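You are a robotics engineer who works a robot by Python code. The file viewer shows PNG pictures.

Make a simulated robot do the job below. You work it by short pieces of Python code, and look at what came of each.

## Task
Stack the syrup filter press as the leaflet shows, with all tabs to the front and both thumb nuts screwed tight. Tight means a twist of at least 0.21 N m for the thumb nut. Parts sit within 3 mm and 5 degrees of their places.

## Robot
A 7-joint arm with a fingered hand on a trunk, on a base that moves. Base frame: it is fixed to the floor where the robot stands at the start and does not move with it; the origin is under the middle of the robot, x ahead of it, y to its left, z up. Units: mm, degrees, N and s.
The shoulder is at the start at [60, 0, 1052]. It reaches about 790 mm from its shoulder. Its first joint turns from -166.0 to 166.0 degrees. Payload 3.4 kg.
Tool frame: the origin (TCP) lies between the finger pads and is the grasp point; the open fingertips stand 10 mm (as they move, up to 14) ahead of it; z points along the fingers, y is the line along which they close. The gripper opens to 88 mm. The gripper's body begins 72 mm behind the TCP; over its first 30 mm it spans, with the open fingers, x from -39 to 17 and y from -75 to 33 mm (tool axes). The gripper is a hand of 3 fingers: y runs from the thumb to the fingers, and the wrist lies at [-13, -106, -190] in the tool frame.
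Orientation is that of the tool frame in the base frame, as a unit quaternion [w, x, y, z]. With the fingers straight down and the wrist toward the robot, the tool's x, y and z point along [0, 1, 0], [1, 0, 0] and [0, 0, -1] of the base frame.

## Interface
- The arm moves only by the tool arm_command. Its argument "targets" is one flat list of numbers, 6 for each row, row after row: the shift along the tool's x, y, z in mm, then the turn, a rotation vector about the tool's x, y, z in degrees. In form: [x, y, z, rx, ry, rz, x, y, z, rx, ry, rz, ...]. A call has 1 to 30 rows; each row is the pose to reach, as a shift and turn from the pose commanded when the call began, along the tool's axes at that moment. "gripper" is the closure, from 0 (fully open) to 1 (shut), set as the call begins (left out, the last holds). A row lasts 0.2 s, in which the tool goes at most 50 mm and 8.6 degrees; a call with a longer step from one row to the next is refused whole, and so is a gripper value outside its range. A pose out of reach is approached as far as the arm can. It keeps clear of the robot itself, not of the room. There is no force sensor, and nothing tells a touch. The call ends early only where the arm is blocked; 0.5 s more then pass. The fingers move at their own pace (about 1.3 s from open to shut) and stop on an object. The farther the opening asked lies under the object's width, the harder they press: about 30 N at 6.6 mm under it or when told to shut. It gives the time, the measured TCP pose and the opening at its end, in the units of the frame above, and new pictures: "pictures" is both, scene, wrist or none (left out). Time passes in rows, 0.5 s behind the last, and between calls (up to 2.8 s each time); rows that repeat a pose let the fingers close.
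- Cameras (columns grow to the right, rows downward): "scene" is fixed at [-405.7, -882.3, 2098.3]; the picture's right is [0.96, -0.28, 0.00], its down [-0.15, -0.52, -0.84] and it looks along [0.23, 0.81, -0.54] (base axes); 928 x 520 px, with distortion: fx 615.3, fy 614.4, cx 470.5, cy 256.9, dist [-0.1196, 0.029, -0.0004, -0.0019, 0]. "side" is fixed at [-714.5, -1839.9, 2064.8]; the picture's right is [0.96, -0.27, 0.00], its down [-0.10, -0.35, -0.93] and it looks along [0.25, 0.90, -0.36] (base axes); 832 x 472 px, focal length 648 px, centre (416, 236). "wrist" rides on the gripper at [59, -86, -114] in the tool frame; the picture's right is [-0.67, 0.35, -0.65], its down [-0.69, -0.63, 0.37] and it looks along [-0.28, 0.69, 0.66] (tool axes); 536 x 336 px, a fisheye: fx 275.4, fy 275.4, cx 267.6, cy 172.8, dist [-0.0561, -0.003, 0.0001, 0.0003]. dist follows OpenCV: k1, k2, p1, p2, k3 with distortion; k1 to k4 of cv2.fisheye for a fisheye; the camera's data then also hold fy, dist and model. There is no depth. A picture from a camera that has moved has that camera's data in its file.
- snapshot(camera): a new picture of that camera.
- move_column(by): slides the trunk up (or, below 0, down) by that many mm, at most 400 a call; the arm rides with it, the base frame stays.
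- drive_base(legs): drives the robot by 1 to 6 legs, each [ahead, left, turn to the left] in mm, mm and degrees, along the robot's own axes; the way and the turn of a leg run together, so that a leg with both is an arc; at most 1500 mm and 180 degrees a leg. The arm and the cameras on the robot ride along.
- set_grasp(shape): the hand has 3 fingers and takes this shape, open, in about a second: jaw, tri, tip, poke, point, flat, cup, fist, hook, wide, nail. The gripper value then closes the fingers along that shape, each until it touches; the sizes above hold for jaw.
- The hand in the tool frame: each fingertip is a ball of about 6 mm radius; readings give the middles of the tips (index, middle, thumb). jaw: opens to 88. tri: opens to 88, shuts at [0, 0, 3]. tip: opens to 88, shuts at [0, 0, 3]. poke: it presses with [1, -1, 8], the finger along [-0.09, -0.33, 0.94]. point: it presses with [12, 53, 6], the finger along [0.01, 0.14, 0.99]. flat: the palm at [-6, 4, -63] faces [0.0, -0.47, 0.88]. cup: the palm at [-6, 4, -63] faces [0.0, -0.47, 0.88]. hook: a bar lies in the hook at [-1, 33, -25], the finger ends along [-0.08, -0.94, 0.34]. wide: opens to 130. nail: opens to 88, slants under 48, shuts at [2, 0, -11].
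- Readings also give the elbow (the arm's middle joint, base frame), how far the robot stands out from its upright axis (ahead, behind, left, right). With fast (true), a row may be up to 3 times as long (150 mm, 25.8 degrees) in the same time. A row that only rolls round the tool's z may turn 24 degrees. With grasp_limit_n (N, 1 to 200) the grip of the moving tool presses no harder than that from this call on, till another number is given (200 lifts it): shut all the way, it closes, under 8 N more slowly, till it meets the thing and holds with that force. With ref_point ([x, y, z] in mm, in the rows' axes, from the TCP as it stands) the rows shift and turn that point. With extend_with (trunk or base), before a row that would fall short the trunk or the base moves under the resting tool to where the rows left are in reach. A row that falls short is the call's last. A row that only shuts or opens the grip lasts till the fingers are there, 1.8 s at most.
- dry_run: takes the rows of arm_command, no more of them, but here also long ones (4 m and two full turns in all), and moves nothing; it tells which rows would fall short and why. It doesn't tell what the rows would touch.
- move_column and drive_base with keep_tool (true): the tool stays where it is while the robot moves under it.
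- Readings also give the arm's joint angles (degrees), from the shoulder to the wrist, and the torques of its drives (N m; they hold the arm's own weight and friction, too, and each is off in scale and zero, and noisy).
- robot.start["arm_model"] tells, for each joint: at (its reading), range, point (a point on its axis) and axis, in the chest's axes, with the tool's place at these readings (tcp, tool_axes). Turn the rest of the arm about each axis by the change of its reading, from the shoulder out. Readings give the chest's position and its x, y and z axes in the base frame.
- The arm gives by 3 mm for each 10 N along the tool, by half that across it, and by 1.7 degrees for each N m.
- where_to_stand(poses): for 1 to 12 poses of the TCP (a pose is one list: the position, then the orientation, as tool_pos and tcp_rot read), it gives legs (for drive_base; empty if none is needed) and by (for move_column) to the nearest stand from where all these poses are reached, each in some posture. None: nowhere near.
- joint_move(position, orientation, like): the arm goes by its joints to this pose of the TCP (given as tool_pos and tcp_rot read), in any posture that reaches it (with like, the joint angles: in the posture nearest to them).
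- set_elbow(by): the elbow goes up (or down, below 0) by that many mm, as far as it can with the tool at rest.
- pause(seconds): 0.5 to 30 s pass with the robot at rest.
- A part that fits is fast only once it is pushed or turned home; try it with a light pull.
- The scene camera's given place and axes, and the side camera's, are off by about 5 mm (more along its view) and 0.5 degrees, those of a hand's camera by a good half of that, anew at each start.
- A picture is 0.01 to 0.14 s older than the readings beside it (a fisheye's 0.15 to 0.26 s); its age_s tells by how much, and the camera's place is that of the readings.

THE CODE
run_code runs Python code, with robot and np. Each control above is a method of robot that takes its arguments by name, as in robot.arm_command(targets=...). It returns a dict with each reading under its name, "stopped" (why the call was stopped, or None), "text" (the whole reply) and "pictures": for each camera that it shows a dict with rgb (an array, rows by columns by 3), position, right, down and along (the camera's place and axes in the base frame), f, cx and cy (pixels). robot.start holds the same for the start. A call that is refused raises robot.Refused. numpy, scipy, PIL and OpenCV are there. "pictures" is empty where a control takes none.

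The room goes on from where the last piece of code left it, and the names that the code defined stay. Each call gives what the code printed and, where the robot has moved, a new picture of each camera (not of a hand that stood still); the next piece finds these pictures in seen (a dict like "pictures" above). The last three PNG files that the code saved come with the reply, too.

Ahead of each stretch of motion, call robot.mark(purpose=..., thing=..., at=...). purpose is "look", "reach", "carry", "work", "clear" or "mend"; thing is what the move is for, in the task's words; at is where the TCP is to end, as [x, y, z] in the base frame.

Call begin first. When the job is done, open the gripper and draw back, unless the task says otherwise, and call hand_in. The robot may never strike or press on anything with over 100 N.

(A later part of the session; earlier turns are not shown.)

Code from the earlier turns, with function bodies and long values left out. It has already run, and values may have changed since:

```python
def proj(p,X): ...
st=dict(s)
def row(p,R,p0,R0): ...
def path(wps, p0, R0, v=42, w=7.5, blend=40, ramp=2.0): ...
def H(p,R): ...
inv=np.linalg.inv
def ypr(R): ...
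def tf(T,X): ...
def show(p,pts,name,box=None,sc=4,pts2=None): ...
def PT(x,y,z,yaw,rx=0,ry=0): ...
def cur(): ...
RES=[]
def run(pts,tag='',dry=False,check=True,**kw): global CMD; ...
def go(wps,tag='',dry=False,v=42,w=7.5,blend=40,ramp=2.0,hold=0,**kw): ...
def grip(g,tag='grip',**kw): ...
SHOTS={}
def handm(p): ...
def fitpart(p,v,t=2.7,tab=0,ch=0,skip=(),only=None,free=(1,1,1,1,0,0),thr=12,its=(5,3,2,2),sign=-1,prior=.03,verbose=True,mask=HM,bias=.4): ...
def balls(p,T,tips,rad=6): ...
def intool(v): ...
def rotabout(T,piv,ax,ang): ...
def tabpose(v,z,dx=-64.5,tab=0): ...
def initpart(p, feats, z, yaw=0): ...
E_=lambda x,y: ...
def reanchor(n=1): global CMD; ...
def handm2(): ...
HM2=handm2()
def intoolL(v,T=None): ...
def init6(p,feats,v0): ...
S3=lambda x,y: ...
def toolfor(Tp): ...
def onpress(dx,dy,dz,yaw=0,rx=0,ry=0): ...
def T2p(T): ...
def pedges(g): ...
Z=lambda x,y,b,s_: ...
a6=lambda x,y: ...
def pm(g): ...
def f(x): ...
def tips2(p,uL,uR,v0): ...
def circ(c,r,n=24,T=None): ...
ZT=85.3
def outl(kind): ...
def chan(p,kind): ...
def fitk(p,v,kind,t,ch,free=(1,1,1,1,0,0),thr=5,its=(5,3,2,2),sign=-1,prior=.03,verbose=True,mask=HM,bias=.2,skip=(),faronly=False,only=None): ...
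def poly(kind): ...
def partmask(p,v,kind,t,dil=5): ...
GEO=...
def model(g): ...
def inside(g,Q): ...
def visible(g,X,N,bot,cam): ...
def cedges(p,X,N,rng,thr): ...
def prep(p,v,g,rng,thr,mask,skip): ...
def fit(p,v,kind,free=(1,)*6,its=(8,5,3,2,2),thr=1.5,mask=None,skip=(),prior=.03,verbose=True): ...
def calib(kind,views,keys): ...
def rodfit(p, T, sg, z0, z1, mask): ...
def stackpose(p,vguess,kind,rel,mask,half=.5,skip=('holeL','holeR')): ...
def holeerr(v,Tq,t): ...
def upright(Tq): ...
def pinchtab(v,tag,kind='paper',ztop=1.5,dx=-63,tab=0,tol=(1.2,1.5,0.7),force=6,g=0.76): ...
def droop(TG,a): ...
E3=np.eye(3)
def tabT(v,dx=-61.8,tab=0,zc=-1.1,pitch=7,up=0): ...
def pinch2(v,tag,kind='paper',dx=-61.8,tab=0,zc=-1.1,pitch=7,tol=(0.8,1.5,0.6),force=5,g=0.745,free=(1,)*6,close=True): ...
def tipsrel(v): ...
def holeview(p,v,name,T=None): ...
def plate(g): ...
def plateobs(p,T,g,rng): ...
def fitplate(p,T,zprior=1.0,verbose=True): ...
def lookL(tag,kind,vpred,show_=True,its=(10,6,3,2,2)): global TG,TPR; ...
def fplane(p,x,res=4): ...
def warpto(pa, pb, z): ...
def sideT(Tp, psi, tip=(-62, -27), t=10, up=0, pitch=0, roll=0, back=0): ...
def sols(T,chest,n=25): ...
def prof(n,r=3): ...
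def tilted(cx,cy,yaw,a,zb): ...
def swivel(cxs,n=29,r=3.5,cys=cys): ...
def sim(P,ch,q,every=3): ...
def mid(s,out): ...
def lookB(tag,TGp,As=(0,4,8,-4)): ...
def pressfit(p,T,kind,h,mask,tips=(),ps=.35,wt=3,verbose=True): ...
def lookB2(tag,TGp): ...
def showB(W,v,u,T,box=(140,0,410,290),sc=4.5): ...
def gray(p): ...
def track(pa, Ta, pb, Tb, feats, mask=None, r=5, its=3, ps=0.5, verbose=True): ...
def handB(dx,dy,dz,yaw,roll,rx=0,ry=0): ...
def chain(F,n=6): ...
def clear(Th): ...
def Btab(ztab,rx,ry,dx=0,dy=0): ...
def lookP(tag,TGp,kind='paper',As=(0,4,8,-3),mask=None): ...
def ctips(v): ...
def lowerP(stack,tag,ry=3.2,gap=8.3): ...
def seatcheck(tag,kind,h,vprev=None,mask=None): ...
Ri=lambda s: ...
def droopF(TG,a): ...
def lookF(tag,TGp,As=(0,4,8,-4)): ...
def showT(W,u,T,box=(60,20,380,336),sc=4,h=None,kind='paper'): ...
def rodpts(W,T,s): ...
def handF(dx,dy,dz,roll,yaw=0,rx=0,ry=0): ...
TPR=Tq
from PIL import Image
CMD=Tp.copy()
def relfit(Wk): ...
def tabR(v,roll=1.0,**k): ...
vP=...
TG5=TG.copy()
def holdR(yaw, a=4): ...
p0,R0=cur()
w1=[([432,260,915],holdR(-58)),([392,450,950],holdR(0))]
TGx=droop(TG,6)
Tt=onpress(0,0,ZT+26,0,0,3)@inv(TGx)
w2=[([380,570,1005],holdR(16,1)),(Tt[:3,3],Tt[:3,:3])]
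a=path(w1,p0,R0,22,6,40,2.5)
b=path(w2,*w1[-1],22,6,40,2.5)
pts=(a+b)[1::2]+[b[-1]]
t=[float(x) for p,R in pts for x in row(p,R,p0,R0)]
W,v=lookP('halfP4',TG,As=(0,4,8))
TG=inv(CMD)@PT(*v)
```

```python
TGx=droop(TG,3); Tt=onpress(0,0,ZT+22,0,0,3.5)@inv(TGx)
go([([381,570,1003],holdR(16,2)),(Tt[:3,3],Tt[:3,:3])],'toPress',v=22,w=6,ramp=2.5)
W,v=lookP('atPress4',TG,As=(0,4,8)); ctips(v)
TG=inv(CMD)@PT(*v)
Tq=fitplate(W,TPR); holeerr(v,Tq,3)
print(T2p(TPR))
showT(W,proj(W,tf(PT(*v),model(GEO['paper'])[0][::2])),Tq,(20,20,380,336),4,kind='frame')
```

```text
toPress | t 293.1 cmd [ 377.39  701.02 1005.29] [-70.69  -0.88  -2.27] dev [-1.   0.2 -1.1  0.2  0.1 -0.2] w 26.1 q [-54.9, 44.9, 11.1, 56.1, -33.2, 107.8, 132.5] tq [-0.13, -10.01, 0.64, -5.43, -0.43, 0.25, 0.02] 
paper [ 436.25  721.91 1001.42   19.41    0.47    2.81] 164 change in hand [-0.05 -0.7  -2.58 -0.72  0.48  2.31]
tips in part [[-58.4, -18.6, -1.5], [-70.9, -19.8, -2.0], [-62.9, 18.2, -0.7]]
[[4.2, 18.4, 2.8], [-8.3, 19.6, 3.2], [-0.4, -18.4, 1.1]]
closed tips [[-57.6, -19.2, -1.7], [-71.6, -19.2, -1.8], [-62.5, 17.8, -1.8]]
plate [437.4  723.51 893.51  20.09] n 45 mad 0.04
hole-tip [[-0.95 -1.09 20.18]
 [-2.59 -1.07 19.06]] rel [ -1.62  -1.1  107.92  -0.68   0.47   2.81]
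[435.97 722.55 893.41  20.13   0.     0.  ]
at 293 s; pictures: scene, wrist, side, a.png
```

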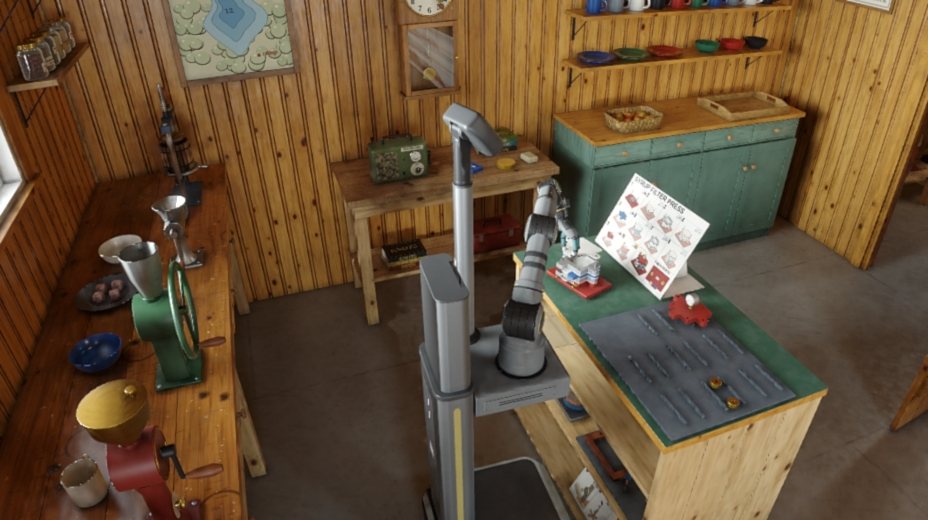

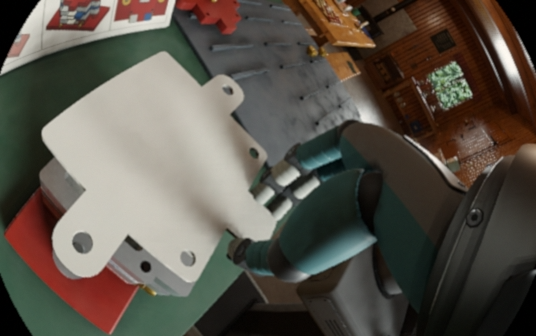

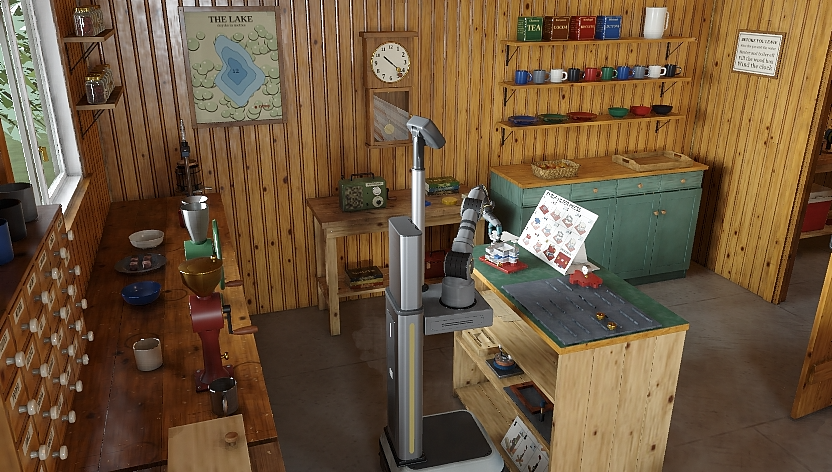

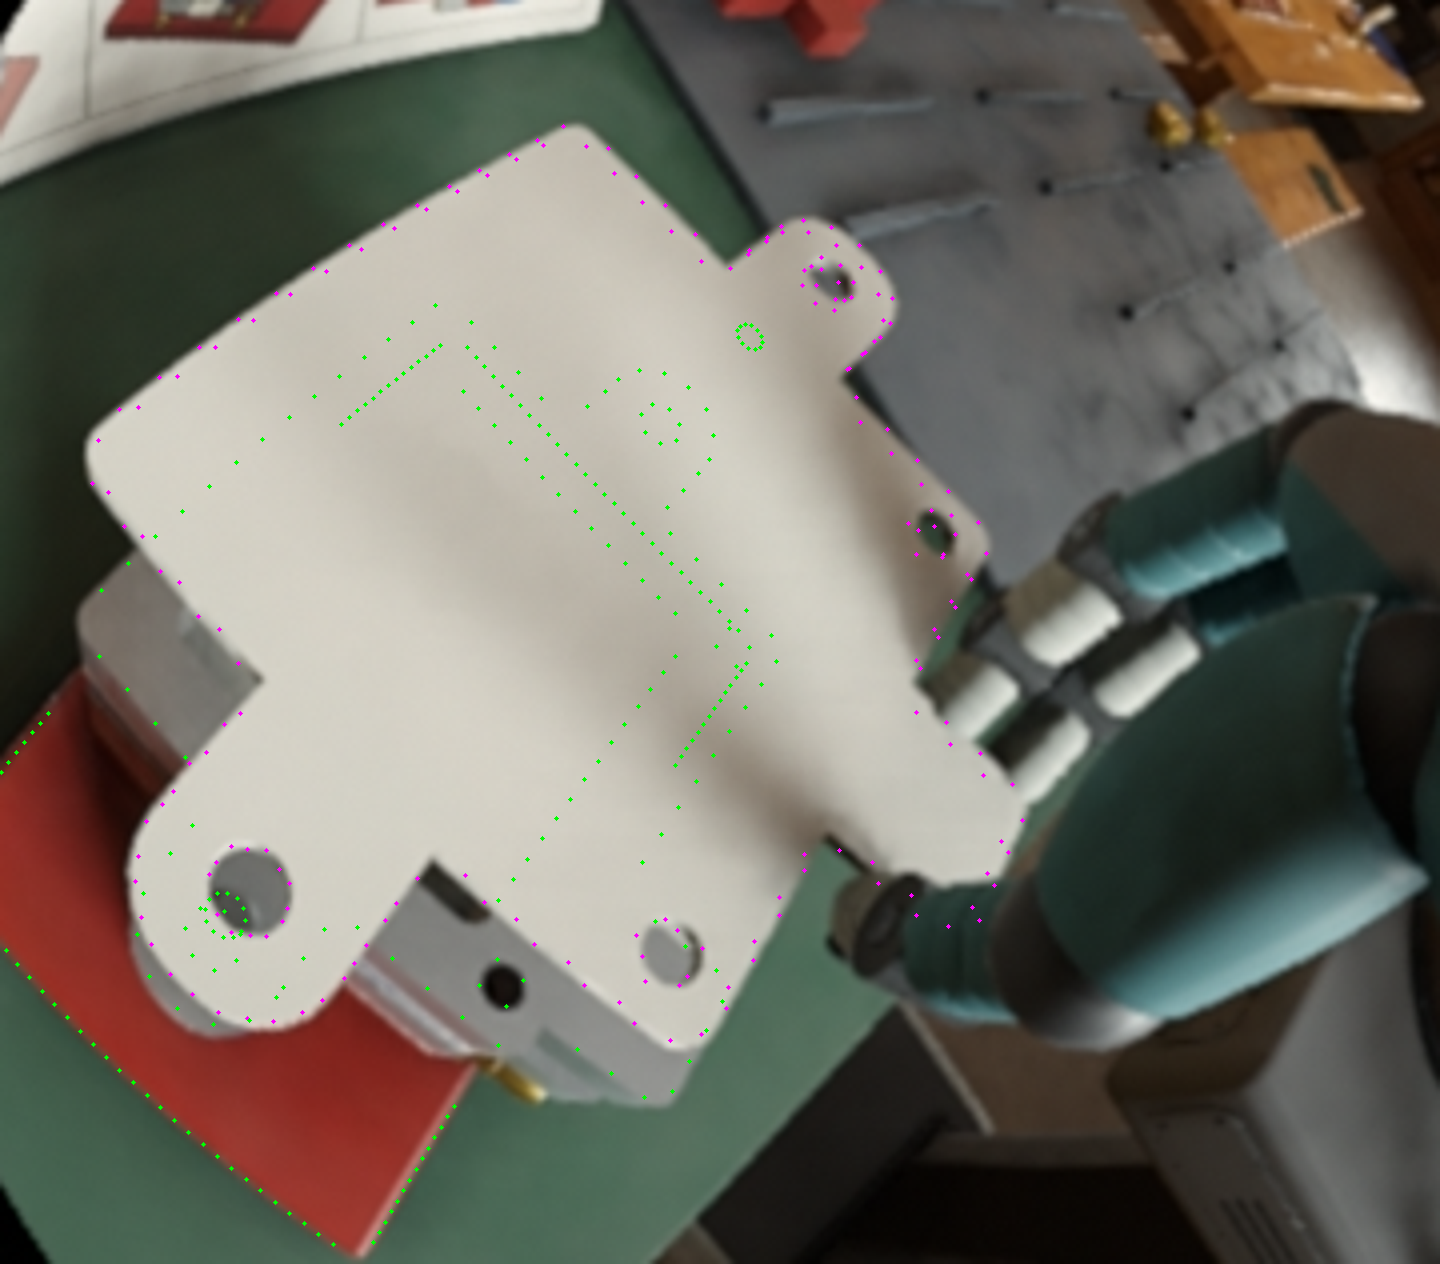

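```python
TPR=Tq.copy()
go([toolfor(onpress(0,0,ZT+6.5,0,0,3.2))],'alignP4',v=7,w=1.5,ramp=1.5)
W,v=lookP('alignP4',TG,As=(0,3)); ctips(v)
TG=inv(CMD)@PT(*v)
Tq=fitplate(W,TPR); holeerr(v,Tq,3)
showT(W,proj(W,tf(PT(*v),model(GEO['paper'])[0][::2])),Tq,(20,20,380,336),4,kind='frame')
```

```text
alignP4 | t 294.6 cmd [378.81 701.95 989.6 ] [-69.99  -1.35  -2.66] dev [-0.5  0.5 -0.9  0.1 -0.1  0.1] w 26.2 q [-55.0, 46.1, 10.8, 57.1, -33.8, 106.0, 132.5] tq [-0.12, -10.17, 0.55, -5.29, -0.47, 0.36, -0.01] 
paper [437.39 723.56 986.17  20.16  -0.12   2.46] 163 change in hand [-0.04  0.06  0.86  0.07 -0.12 -0.74]
tips in part [[-58.4, -18.6, -1.7], [-70.9, -19.7, -2.0], [-62.9, 18.3, -0.7]]
[[4.2, 18.4, 2.8], [-8.3, 19.6, 3.2], [-0.4, -18.4, 1.1]]
closed tips [[-57.6, -19.2, -1.9], [-71.6, -19.1, -1.8], [-62.5, 17.8, -1.8]]
plate [435.39 722.63 893.6   19.8 ] n 41 mad 0.03
hole-tip [[1.64 0.19 4.13]
 [2.49 0.2  4.41]] rel [ 2.2   0.2  92.57  0.36 -0.12  2.46]
at 295 s; pictures: scene, wrist, side, a.png
```

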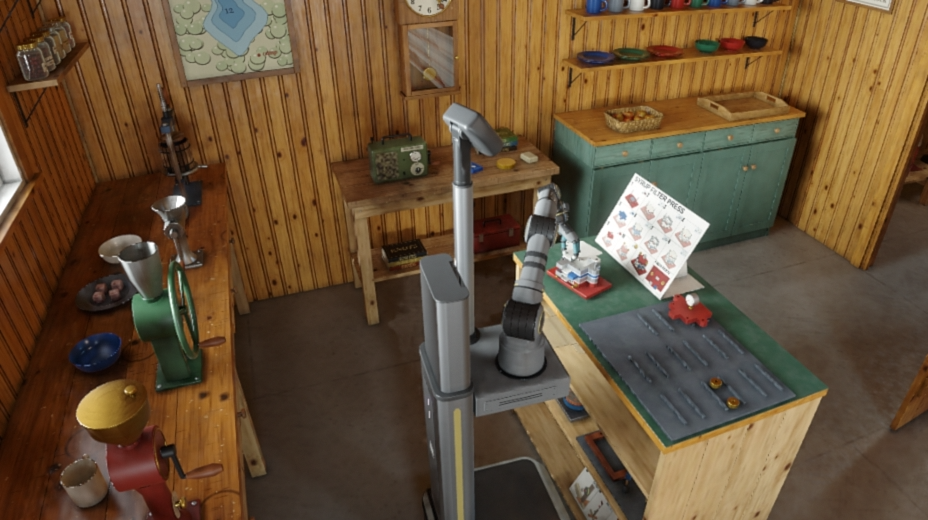

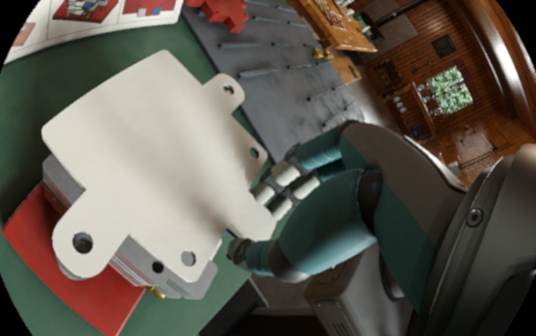

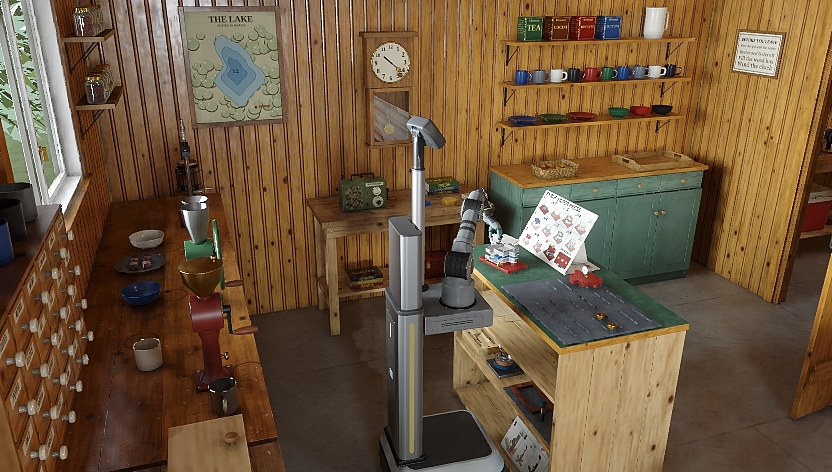

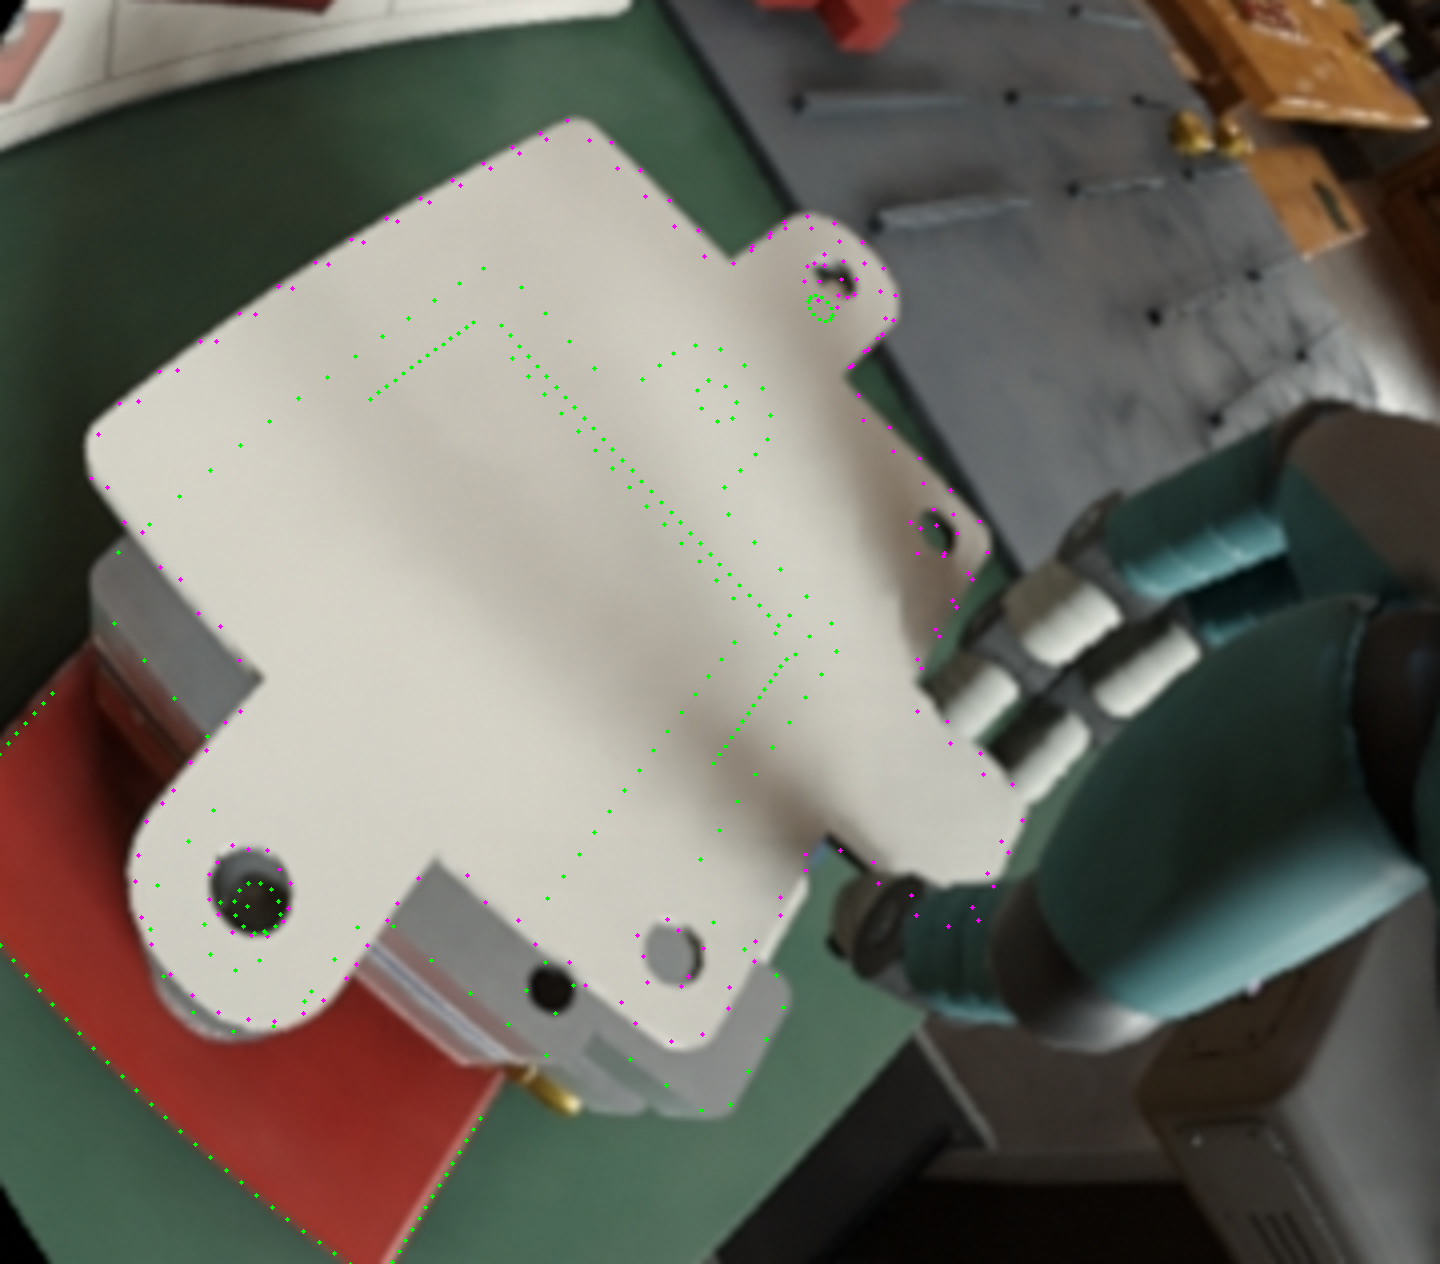

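```python
Wb=dict(W); Wb['rgb']=np.clip((W['rgb'].astype(float)/255)**.6*280,0,255).astype(np.uint8)
pts2=np.concatenate([proj(W,circ([0,s*68.05,z],r_,16,Tq)) for s in(1,-1) for z,r_ in((ZT,2.75),(ZT-1.2,4))])
pts=np.concatenate([proj(W,circ([0,s*68.05,z],4.65,16,PT(*v))) for s in(1,-1) for z in(0,-3)])
show(Wb,pts,'a.png',(62,222,102,262),22,pts2); show(Wb,None,'b.png',(62,222,102,262),22); show(Wb,pts,'c.png',(208,70,248,110),22,pts2)
for Wk in (SHOTS['atPress4'],W):
    v_,u_,e_=fit(Wk,T2p(Tq@H([0,0,50.6],E3)),'frame',free=(1,1,0,1,0,0),mask=HM2|partmask(Wk,T2p(Wk['T']@TG),'paper',3,7),its=(6,3,2,2))
```

```text
fit frame [436.65 723.57 944.2   20.12   0.     0.     0.53] n 49 mad 0.11
fit frame [434.69 722.37 944.2   19.84   0.     0.     0.78] n 51 mad 0.12
at 295 s; pictures: a.png, b.png, c.png
```

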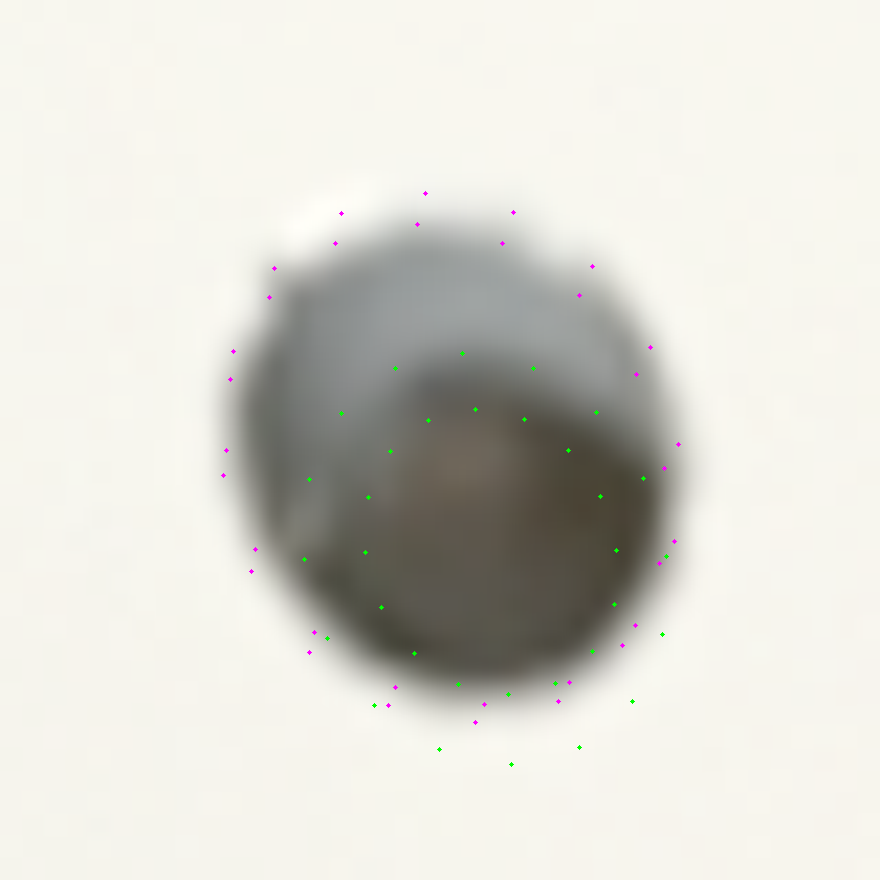

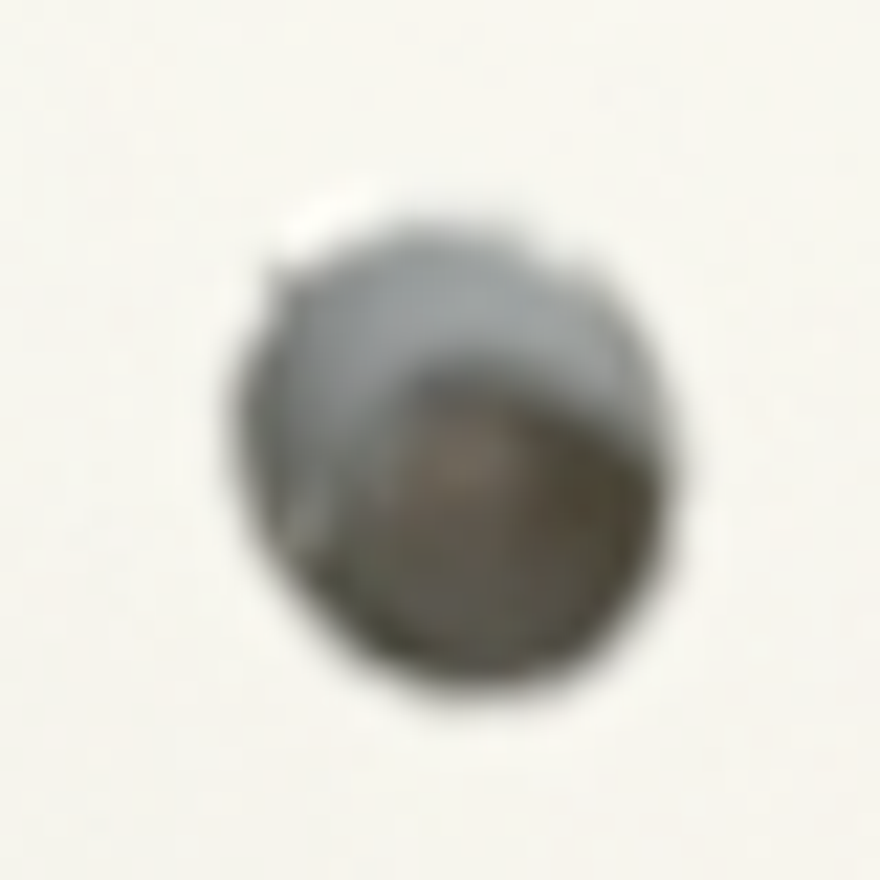

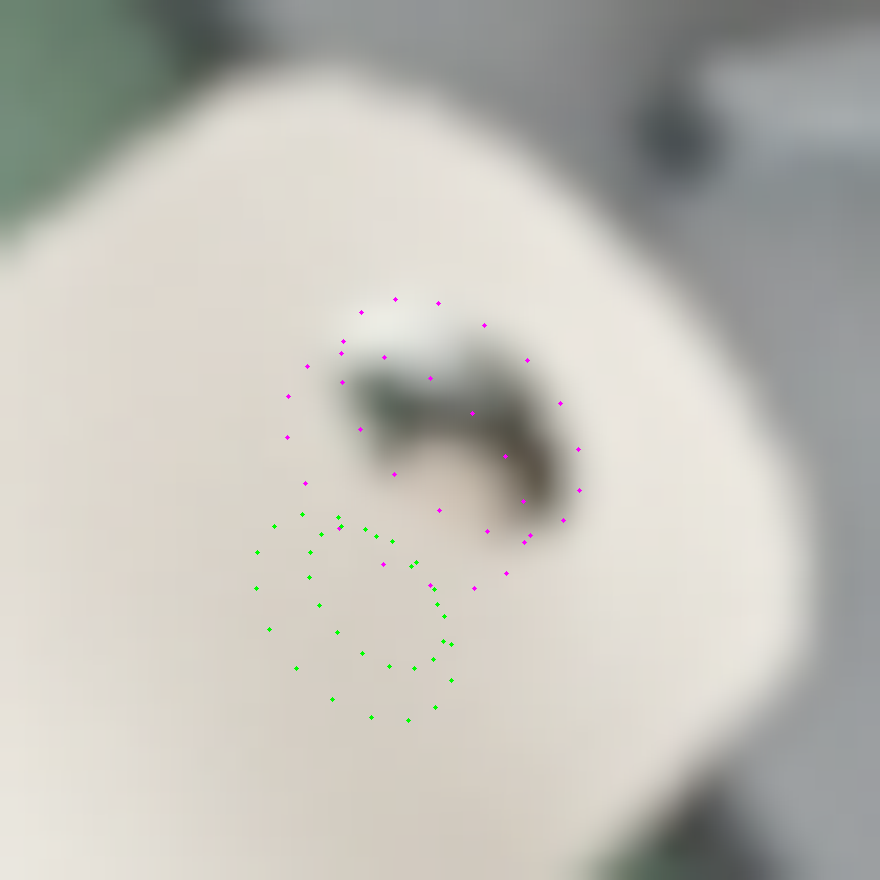

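```python
ims=[]
for k in['W20','W48','W49','atPress4','alignP4']:
    Wk=SHOTS[k]; n,v_=relfit(Wk); c=proj(Wk,tf(PT(*v_),[0,-68.05,0]))[0]; x0,y0=int(c[0])-14,int(c[1])-14
    Tk=fitplate(Wk,TPR); holeerr(v_,Tk,3)
    im=np.clip((Wk['rgb'][y0:y0+28,x0:x0+28].astype(float)/255)*300,0,255).astype(np.uint8); ims.append(np.array(Image.fromarray(im).resize((336,336),Image.BICUBIC)))
Image.fromarray(np.hstack(ims)).save('a.png')
```

```text
plate [437.46 726.46 894.64  20.31] n 34 mad 0.03
hole-tip [[-1.45 -0.19  5.41]
 [-1.43 -0.19  5.5 ]] rel [-1.45 -0.19 93.75  0.01 -0.04 -0.16]
plate [436.28 724.75 893.44  20.15] n 38 mad 0.05
hole-tip [[ 0.03  2.95 10.02]
 [ 0.04  2.95  9.85]] rel [-0.    2.94 98.23  0.    0.07 -0.73]
plate [435.84 724.32 893.39  20.14] n 36 mad 0.03
hole-tip [[0.55 0.26 4.48]
 [0.54 0.26 4.44]] rel [ 0.58  0.26 92.76 -0.    0.02  0.63]
plate [437.43 723.51 893.61  20.09] n 45 mad 0.04
hole-tip [[-0.98 -1.08 20.07]
 [-2.62 -1.06 18.96]] rel [ -1.65  -1.1  107.81  -0.68   0.47   2.81]
plate [435.39 722.63 893.6   19.8 ] n 41 mad 0.03
hole-tip [[1.64 0.19 4.13]
 [2.49 0.2  4.41]] rel [ 2.2   0.2  92.57  0.36 -0.12  2.46]
at 295 s; pictures: a.png
```

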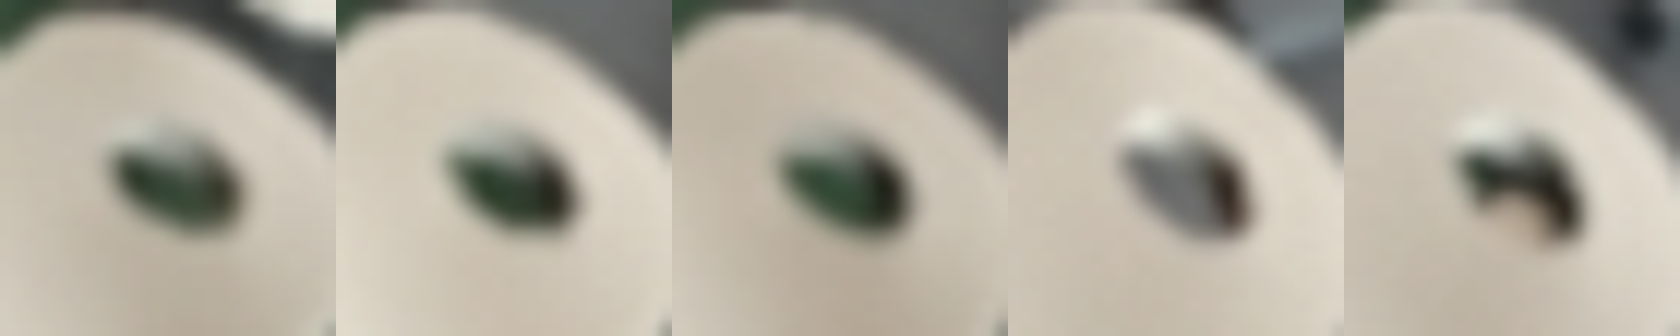

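```python
pm=HM2|partmask(W,v,'paper',3,7)
tipsobs=[(1,np.array([62+497/22-.5,222+535/22-.5])),(-1,np.array([208+428/22-.5,70+497/22-.5]))]
for wt in(0,3,8):
    Tz=pressfit(W,Tq,'frame',50.6,pm,tips=tipsobs if wt else (),wt=max(wt,1)); holeerr(v,Tz,3)
print(RES[-3:])
```

```text
press [435.93 722.78 896.18  19.81  -0.21  -0.12   0.64  -0.15   0.43] n 49 41 mad 0.06 []
hole-tip [[ 1.28 -0.08  1.8 ]
 [ 2.1  -0.08  1.58]] rel [ 1.83 -0.09 89.99  0.35  0.09  2.58]
press [436.13 722.77 896.75  19.9   -0.18  -0.29   0.52  -0.02   0.66] n 45 41 mad 0.07 [array([-0.15, -0.06]), array([0.09, 1.69])]
hole-tip [[1.46 0.03 1.19]
 [2.07 0.03 1.04]] rel [ 1.91  0.03 89.41  0.26  0.06  2.75]
press [436.65 722.94 897.58  20.25  -0.27  -0.4    0.23  -0.11   0.81] n 38 42 mad 0.13 [array([-0.09, -0.06]), array([0.09, 0.21])]
hole-tip [[ 1.47 -0.07  0.47]
 [ 1.27 -0.07  0.12]] rel [ 1.52 -0.08 88.59 -0.08  0.15  2.86]
[('halfP4', array([-1.5 ,  0.4 , -3.1 , -0.05, -0.08,  0.12])), ('toPress', array([-0.99,  0.18, -1.09,  0.2 ,  0.12, -0.18])), ('alignP4', array([-0.51,  0.45, -0.9 ,  0.09, -0.08,  0.08]))]
at 295 s; pictures: none, as the robot has not moved
```

```python
TPR=PT(436.3,722.83,897.1,20.08)
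go([toolfor(onpress(0,0,ZT+3.6,0,0,3.2)),toolfor(onpress(0,0,ZT-8,0,0,4))],'insertP4',v=3.5,w=1,ramp=1,blend=1)
W,v=lookP('insertP4',TG,As=(0,-5,3)); ctips(v)
Tq=fitplate(W,TPR); holeerr(v,Tq,3)
```

```text
insertP4 | t 295.9 cmd [377.8  701.33 979.5 ] [-70.04  -1.23  -4.2 ] dev [-0.8 -0.2  0.1  0.2 -0.3  0.3] w 26.2 q [-54.7, 46.8, 10.9, 57.8, -33.1, 105.3, 132.4] tq [0.03, -10.26, 0.62, -4.82, -0.41, 0.22, 0.05] 
paper [436.21 722.9  973.41  20.04   0.14   5.04] 161 change in hand [ 0.01  0.1  -0.99 -0.03  0.15  1.04]
tips in part [[-58.4, -18.7, -1.7], [-70.9, -19.9, -2.2], [-63.3, 18.2, -2.0]]
[[4.2, 18.4, 2.8], [-8.3, 19.6, 3.2], [-0.8, -18.5, 2.2]]
closed tips [[-57.6, -19.3, -1.9], [-71.6, -19.3, -2.1], [-62.5, 17.7, -2.0]]
plate [435.8  723.27 895.46  19.77] n 42 mad 0.02
hole-tip [[ -0.32  -0.47 -10.17]
 [  0.31  -0.47 -10.51]] rel [ 0.26 -0.48 77.95  0.27  0.14  5.04]
at 296 s; pictures: scene, wrist, side, a.png
```

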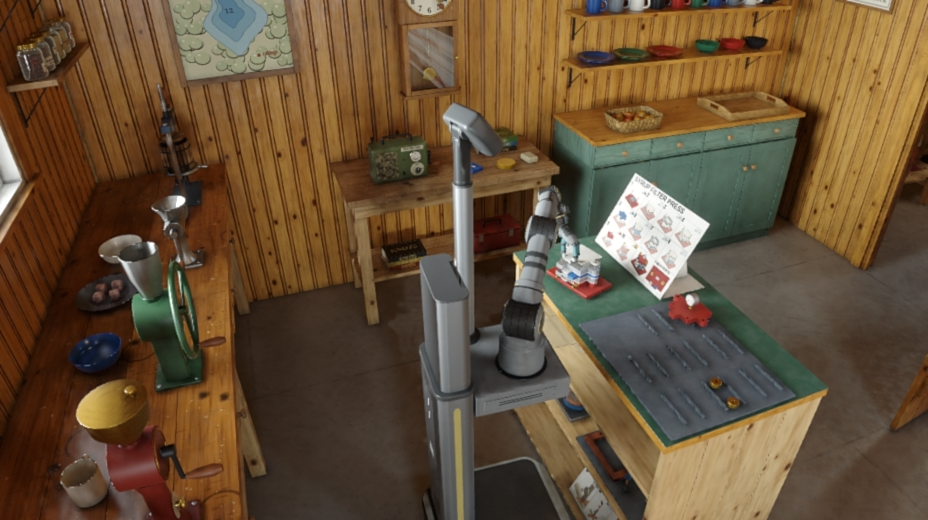

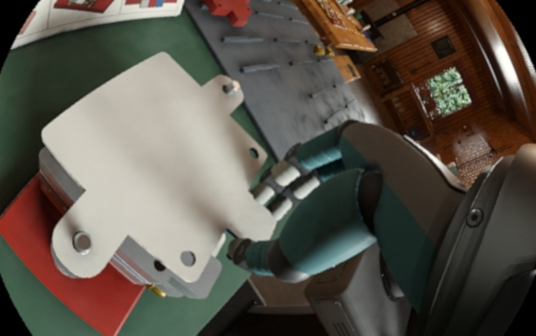

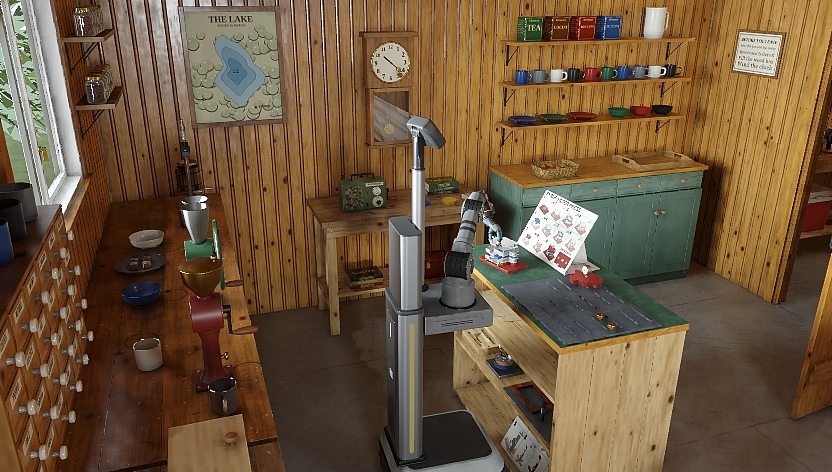

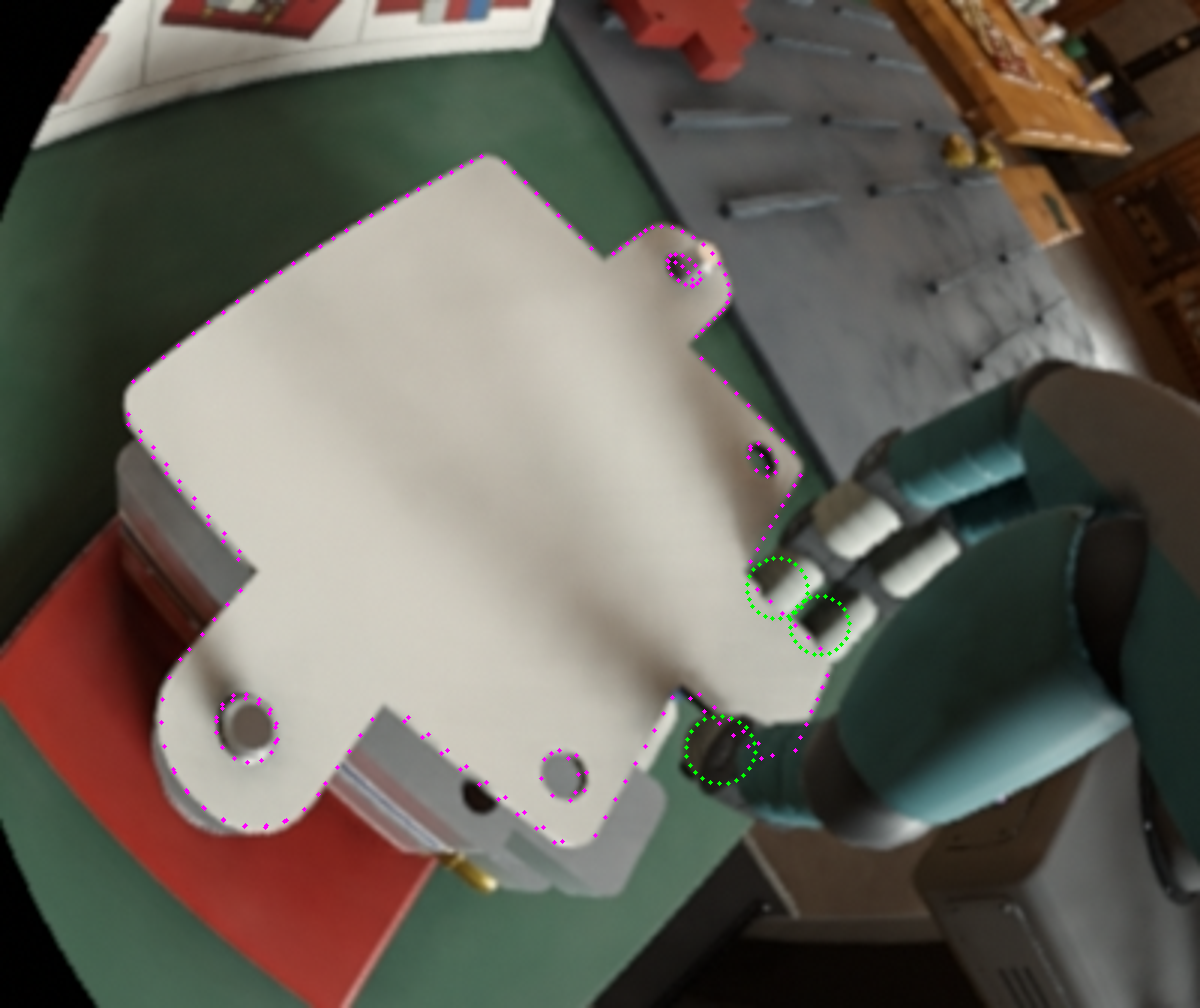

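```python
TG=inv(CMD)@PT(*v); TPR=PT(436.1,723.0,896.2,20.0)
lowerP(50.6,'lowerP4',ry=3.8)
W,v=lookP('lowerP4',TG,As=(0,-5,-12)); ctips(v); Tq=fitplate(W,TPR); holeerr(v,Tq,3)
```

```text
centre height 56.748828693692616
lowerP4 | t 297.4 cmd [377.57 701.44 957.7 ] [-70.1   -1.37  -2.97] dev [0.5 0.3 0.4 0.1 0.1 0.2] w 26.0 q [-53.3, 47.3, 13.4, 61.0, -34.7, 102.4, 135.5] tq [0.39, -9.54, 0.75, -4.51, -0.2, 0.54, 0.02] 
paper [434.94 723.02 968.64  20.1    0.77 -10.12] 159 change in hand [ -2.12   0.42  15.58   0.13   0.76 -13.92]
tips in part [[-58.8, -19.1, -3.0], [-71.8, -18.3, 0.3], [-63.6, 17.8, -2.7]]
[[4.2, 18.4, 2.8], [-9.2, 17.7, 2.5], [-0.8, -18.5, 2.2]]
closed tips [[-58.0, -19.8, -3.3], [-71.7, -19.7, -0.2], [-62.8, 17.3, -2.8]]
plate [436.64 724.27 896.02  19.82] n 33 mad 0.04
hole-tip [[ -1.91  -0.57 -14.73]
 [ -1.08  -0.55 -16.55]] rel [ -2.02  -0.6   72.61   0.28   0.77 -10.12]
at 297 s; pictures: scene, wrist, side, a.png
```

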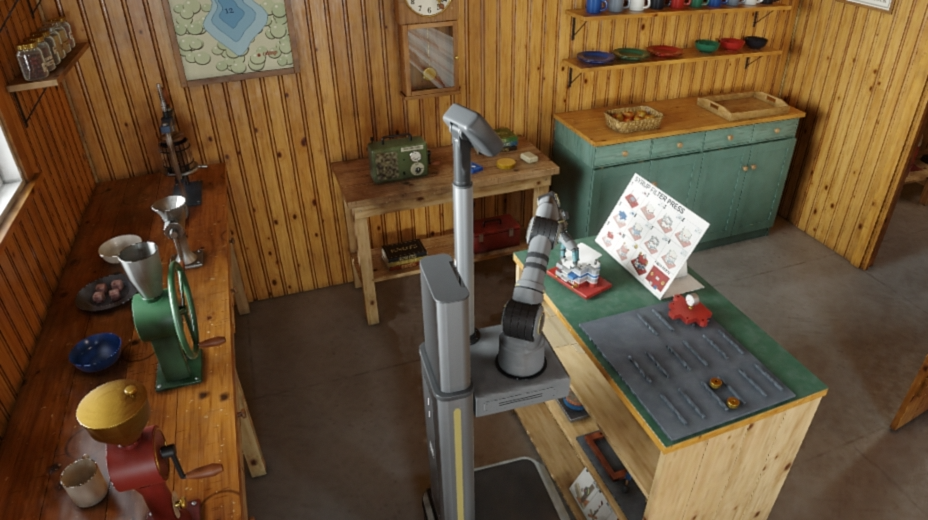

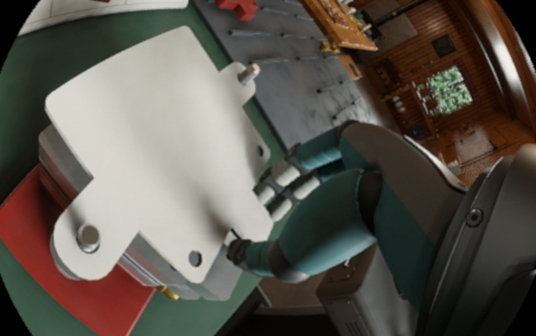

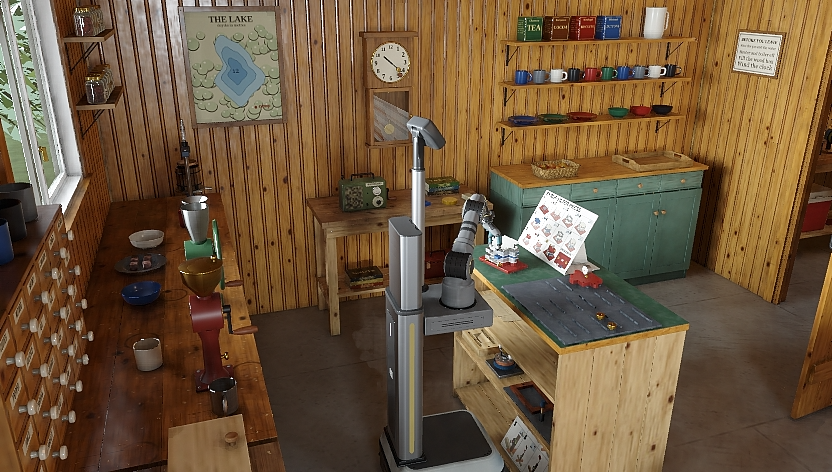

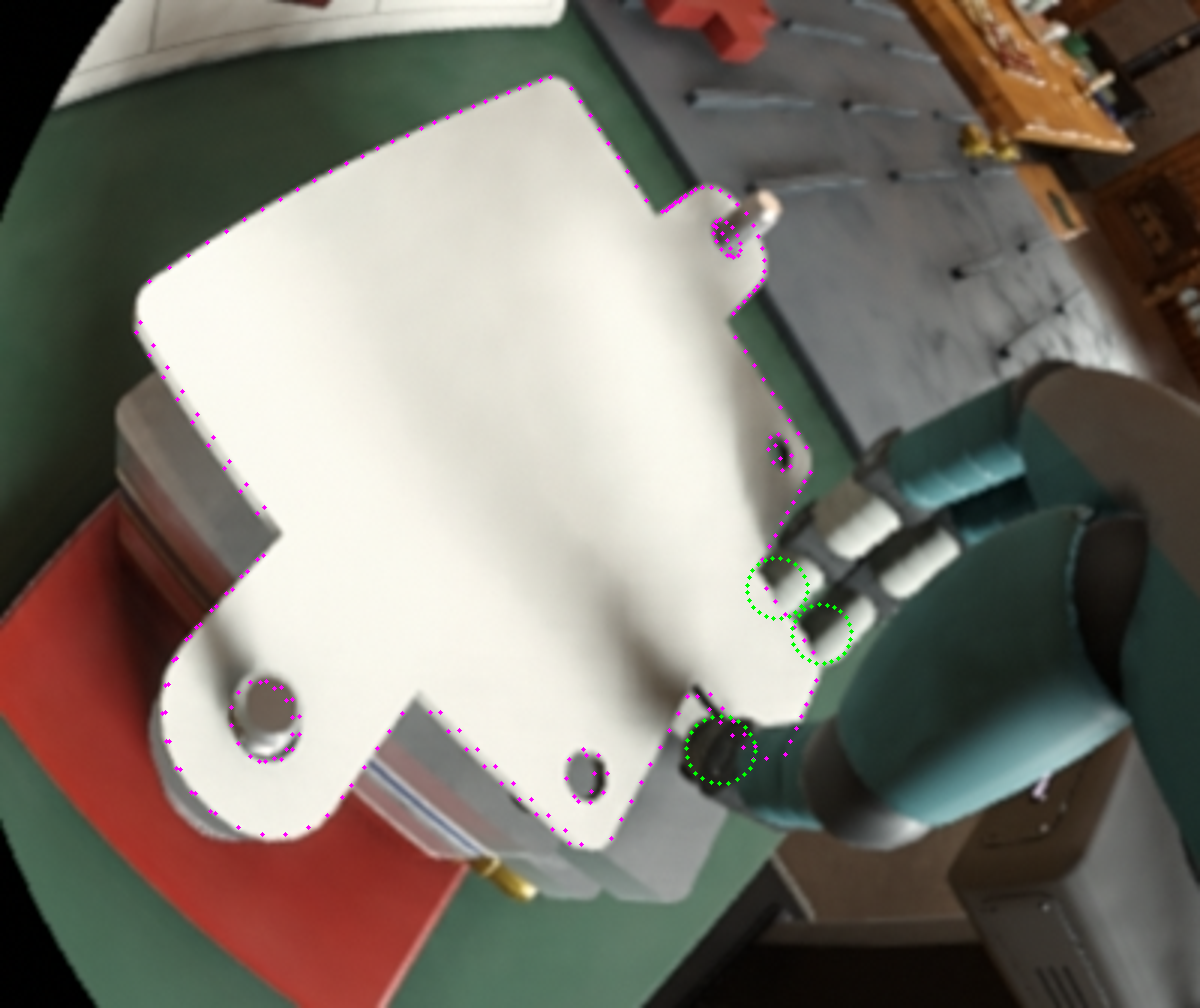

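```python
robot.mark(purpose='clear',thing='filter paper',at=[377.,701.,1010.])
grip(0.58,'relP4')
W,v,Tq=seatcheck('seatP4','paper',54,vprev=v)
```

```text
relP4 | t 298.5 cmd [377.57 701.44 957.7 ] [-70.1   -1.37  -2.97] dev [-1.1 -1.4 -2.   0.1  0.2  0.1] w 36.6 q [-53.3, 47.4, 13.4, 60.9, -34.6, 102.4, 135.6] tq [-0.14, -10.15, 0.84, -5.08, -0.33, 0.3, 0.02] 
[[5.1, 22.9, 2.2], [-10.4, 23.6, 3.2], [0.5, -24.4, 1.8]]
plate [436.78 723.69 896.2   19.83] n 32 mad 0.04
179 rel [-0.95  0.21 54.32  0.44 -0.11 -0.23]
at 299 s; pictures: scene, wrist, side, a.png
```

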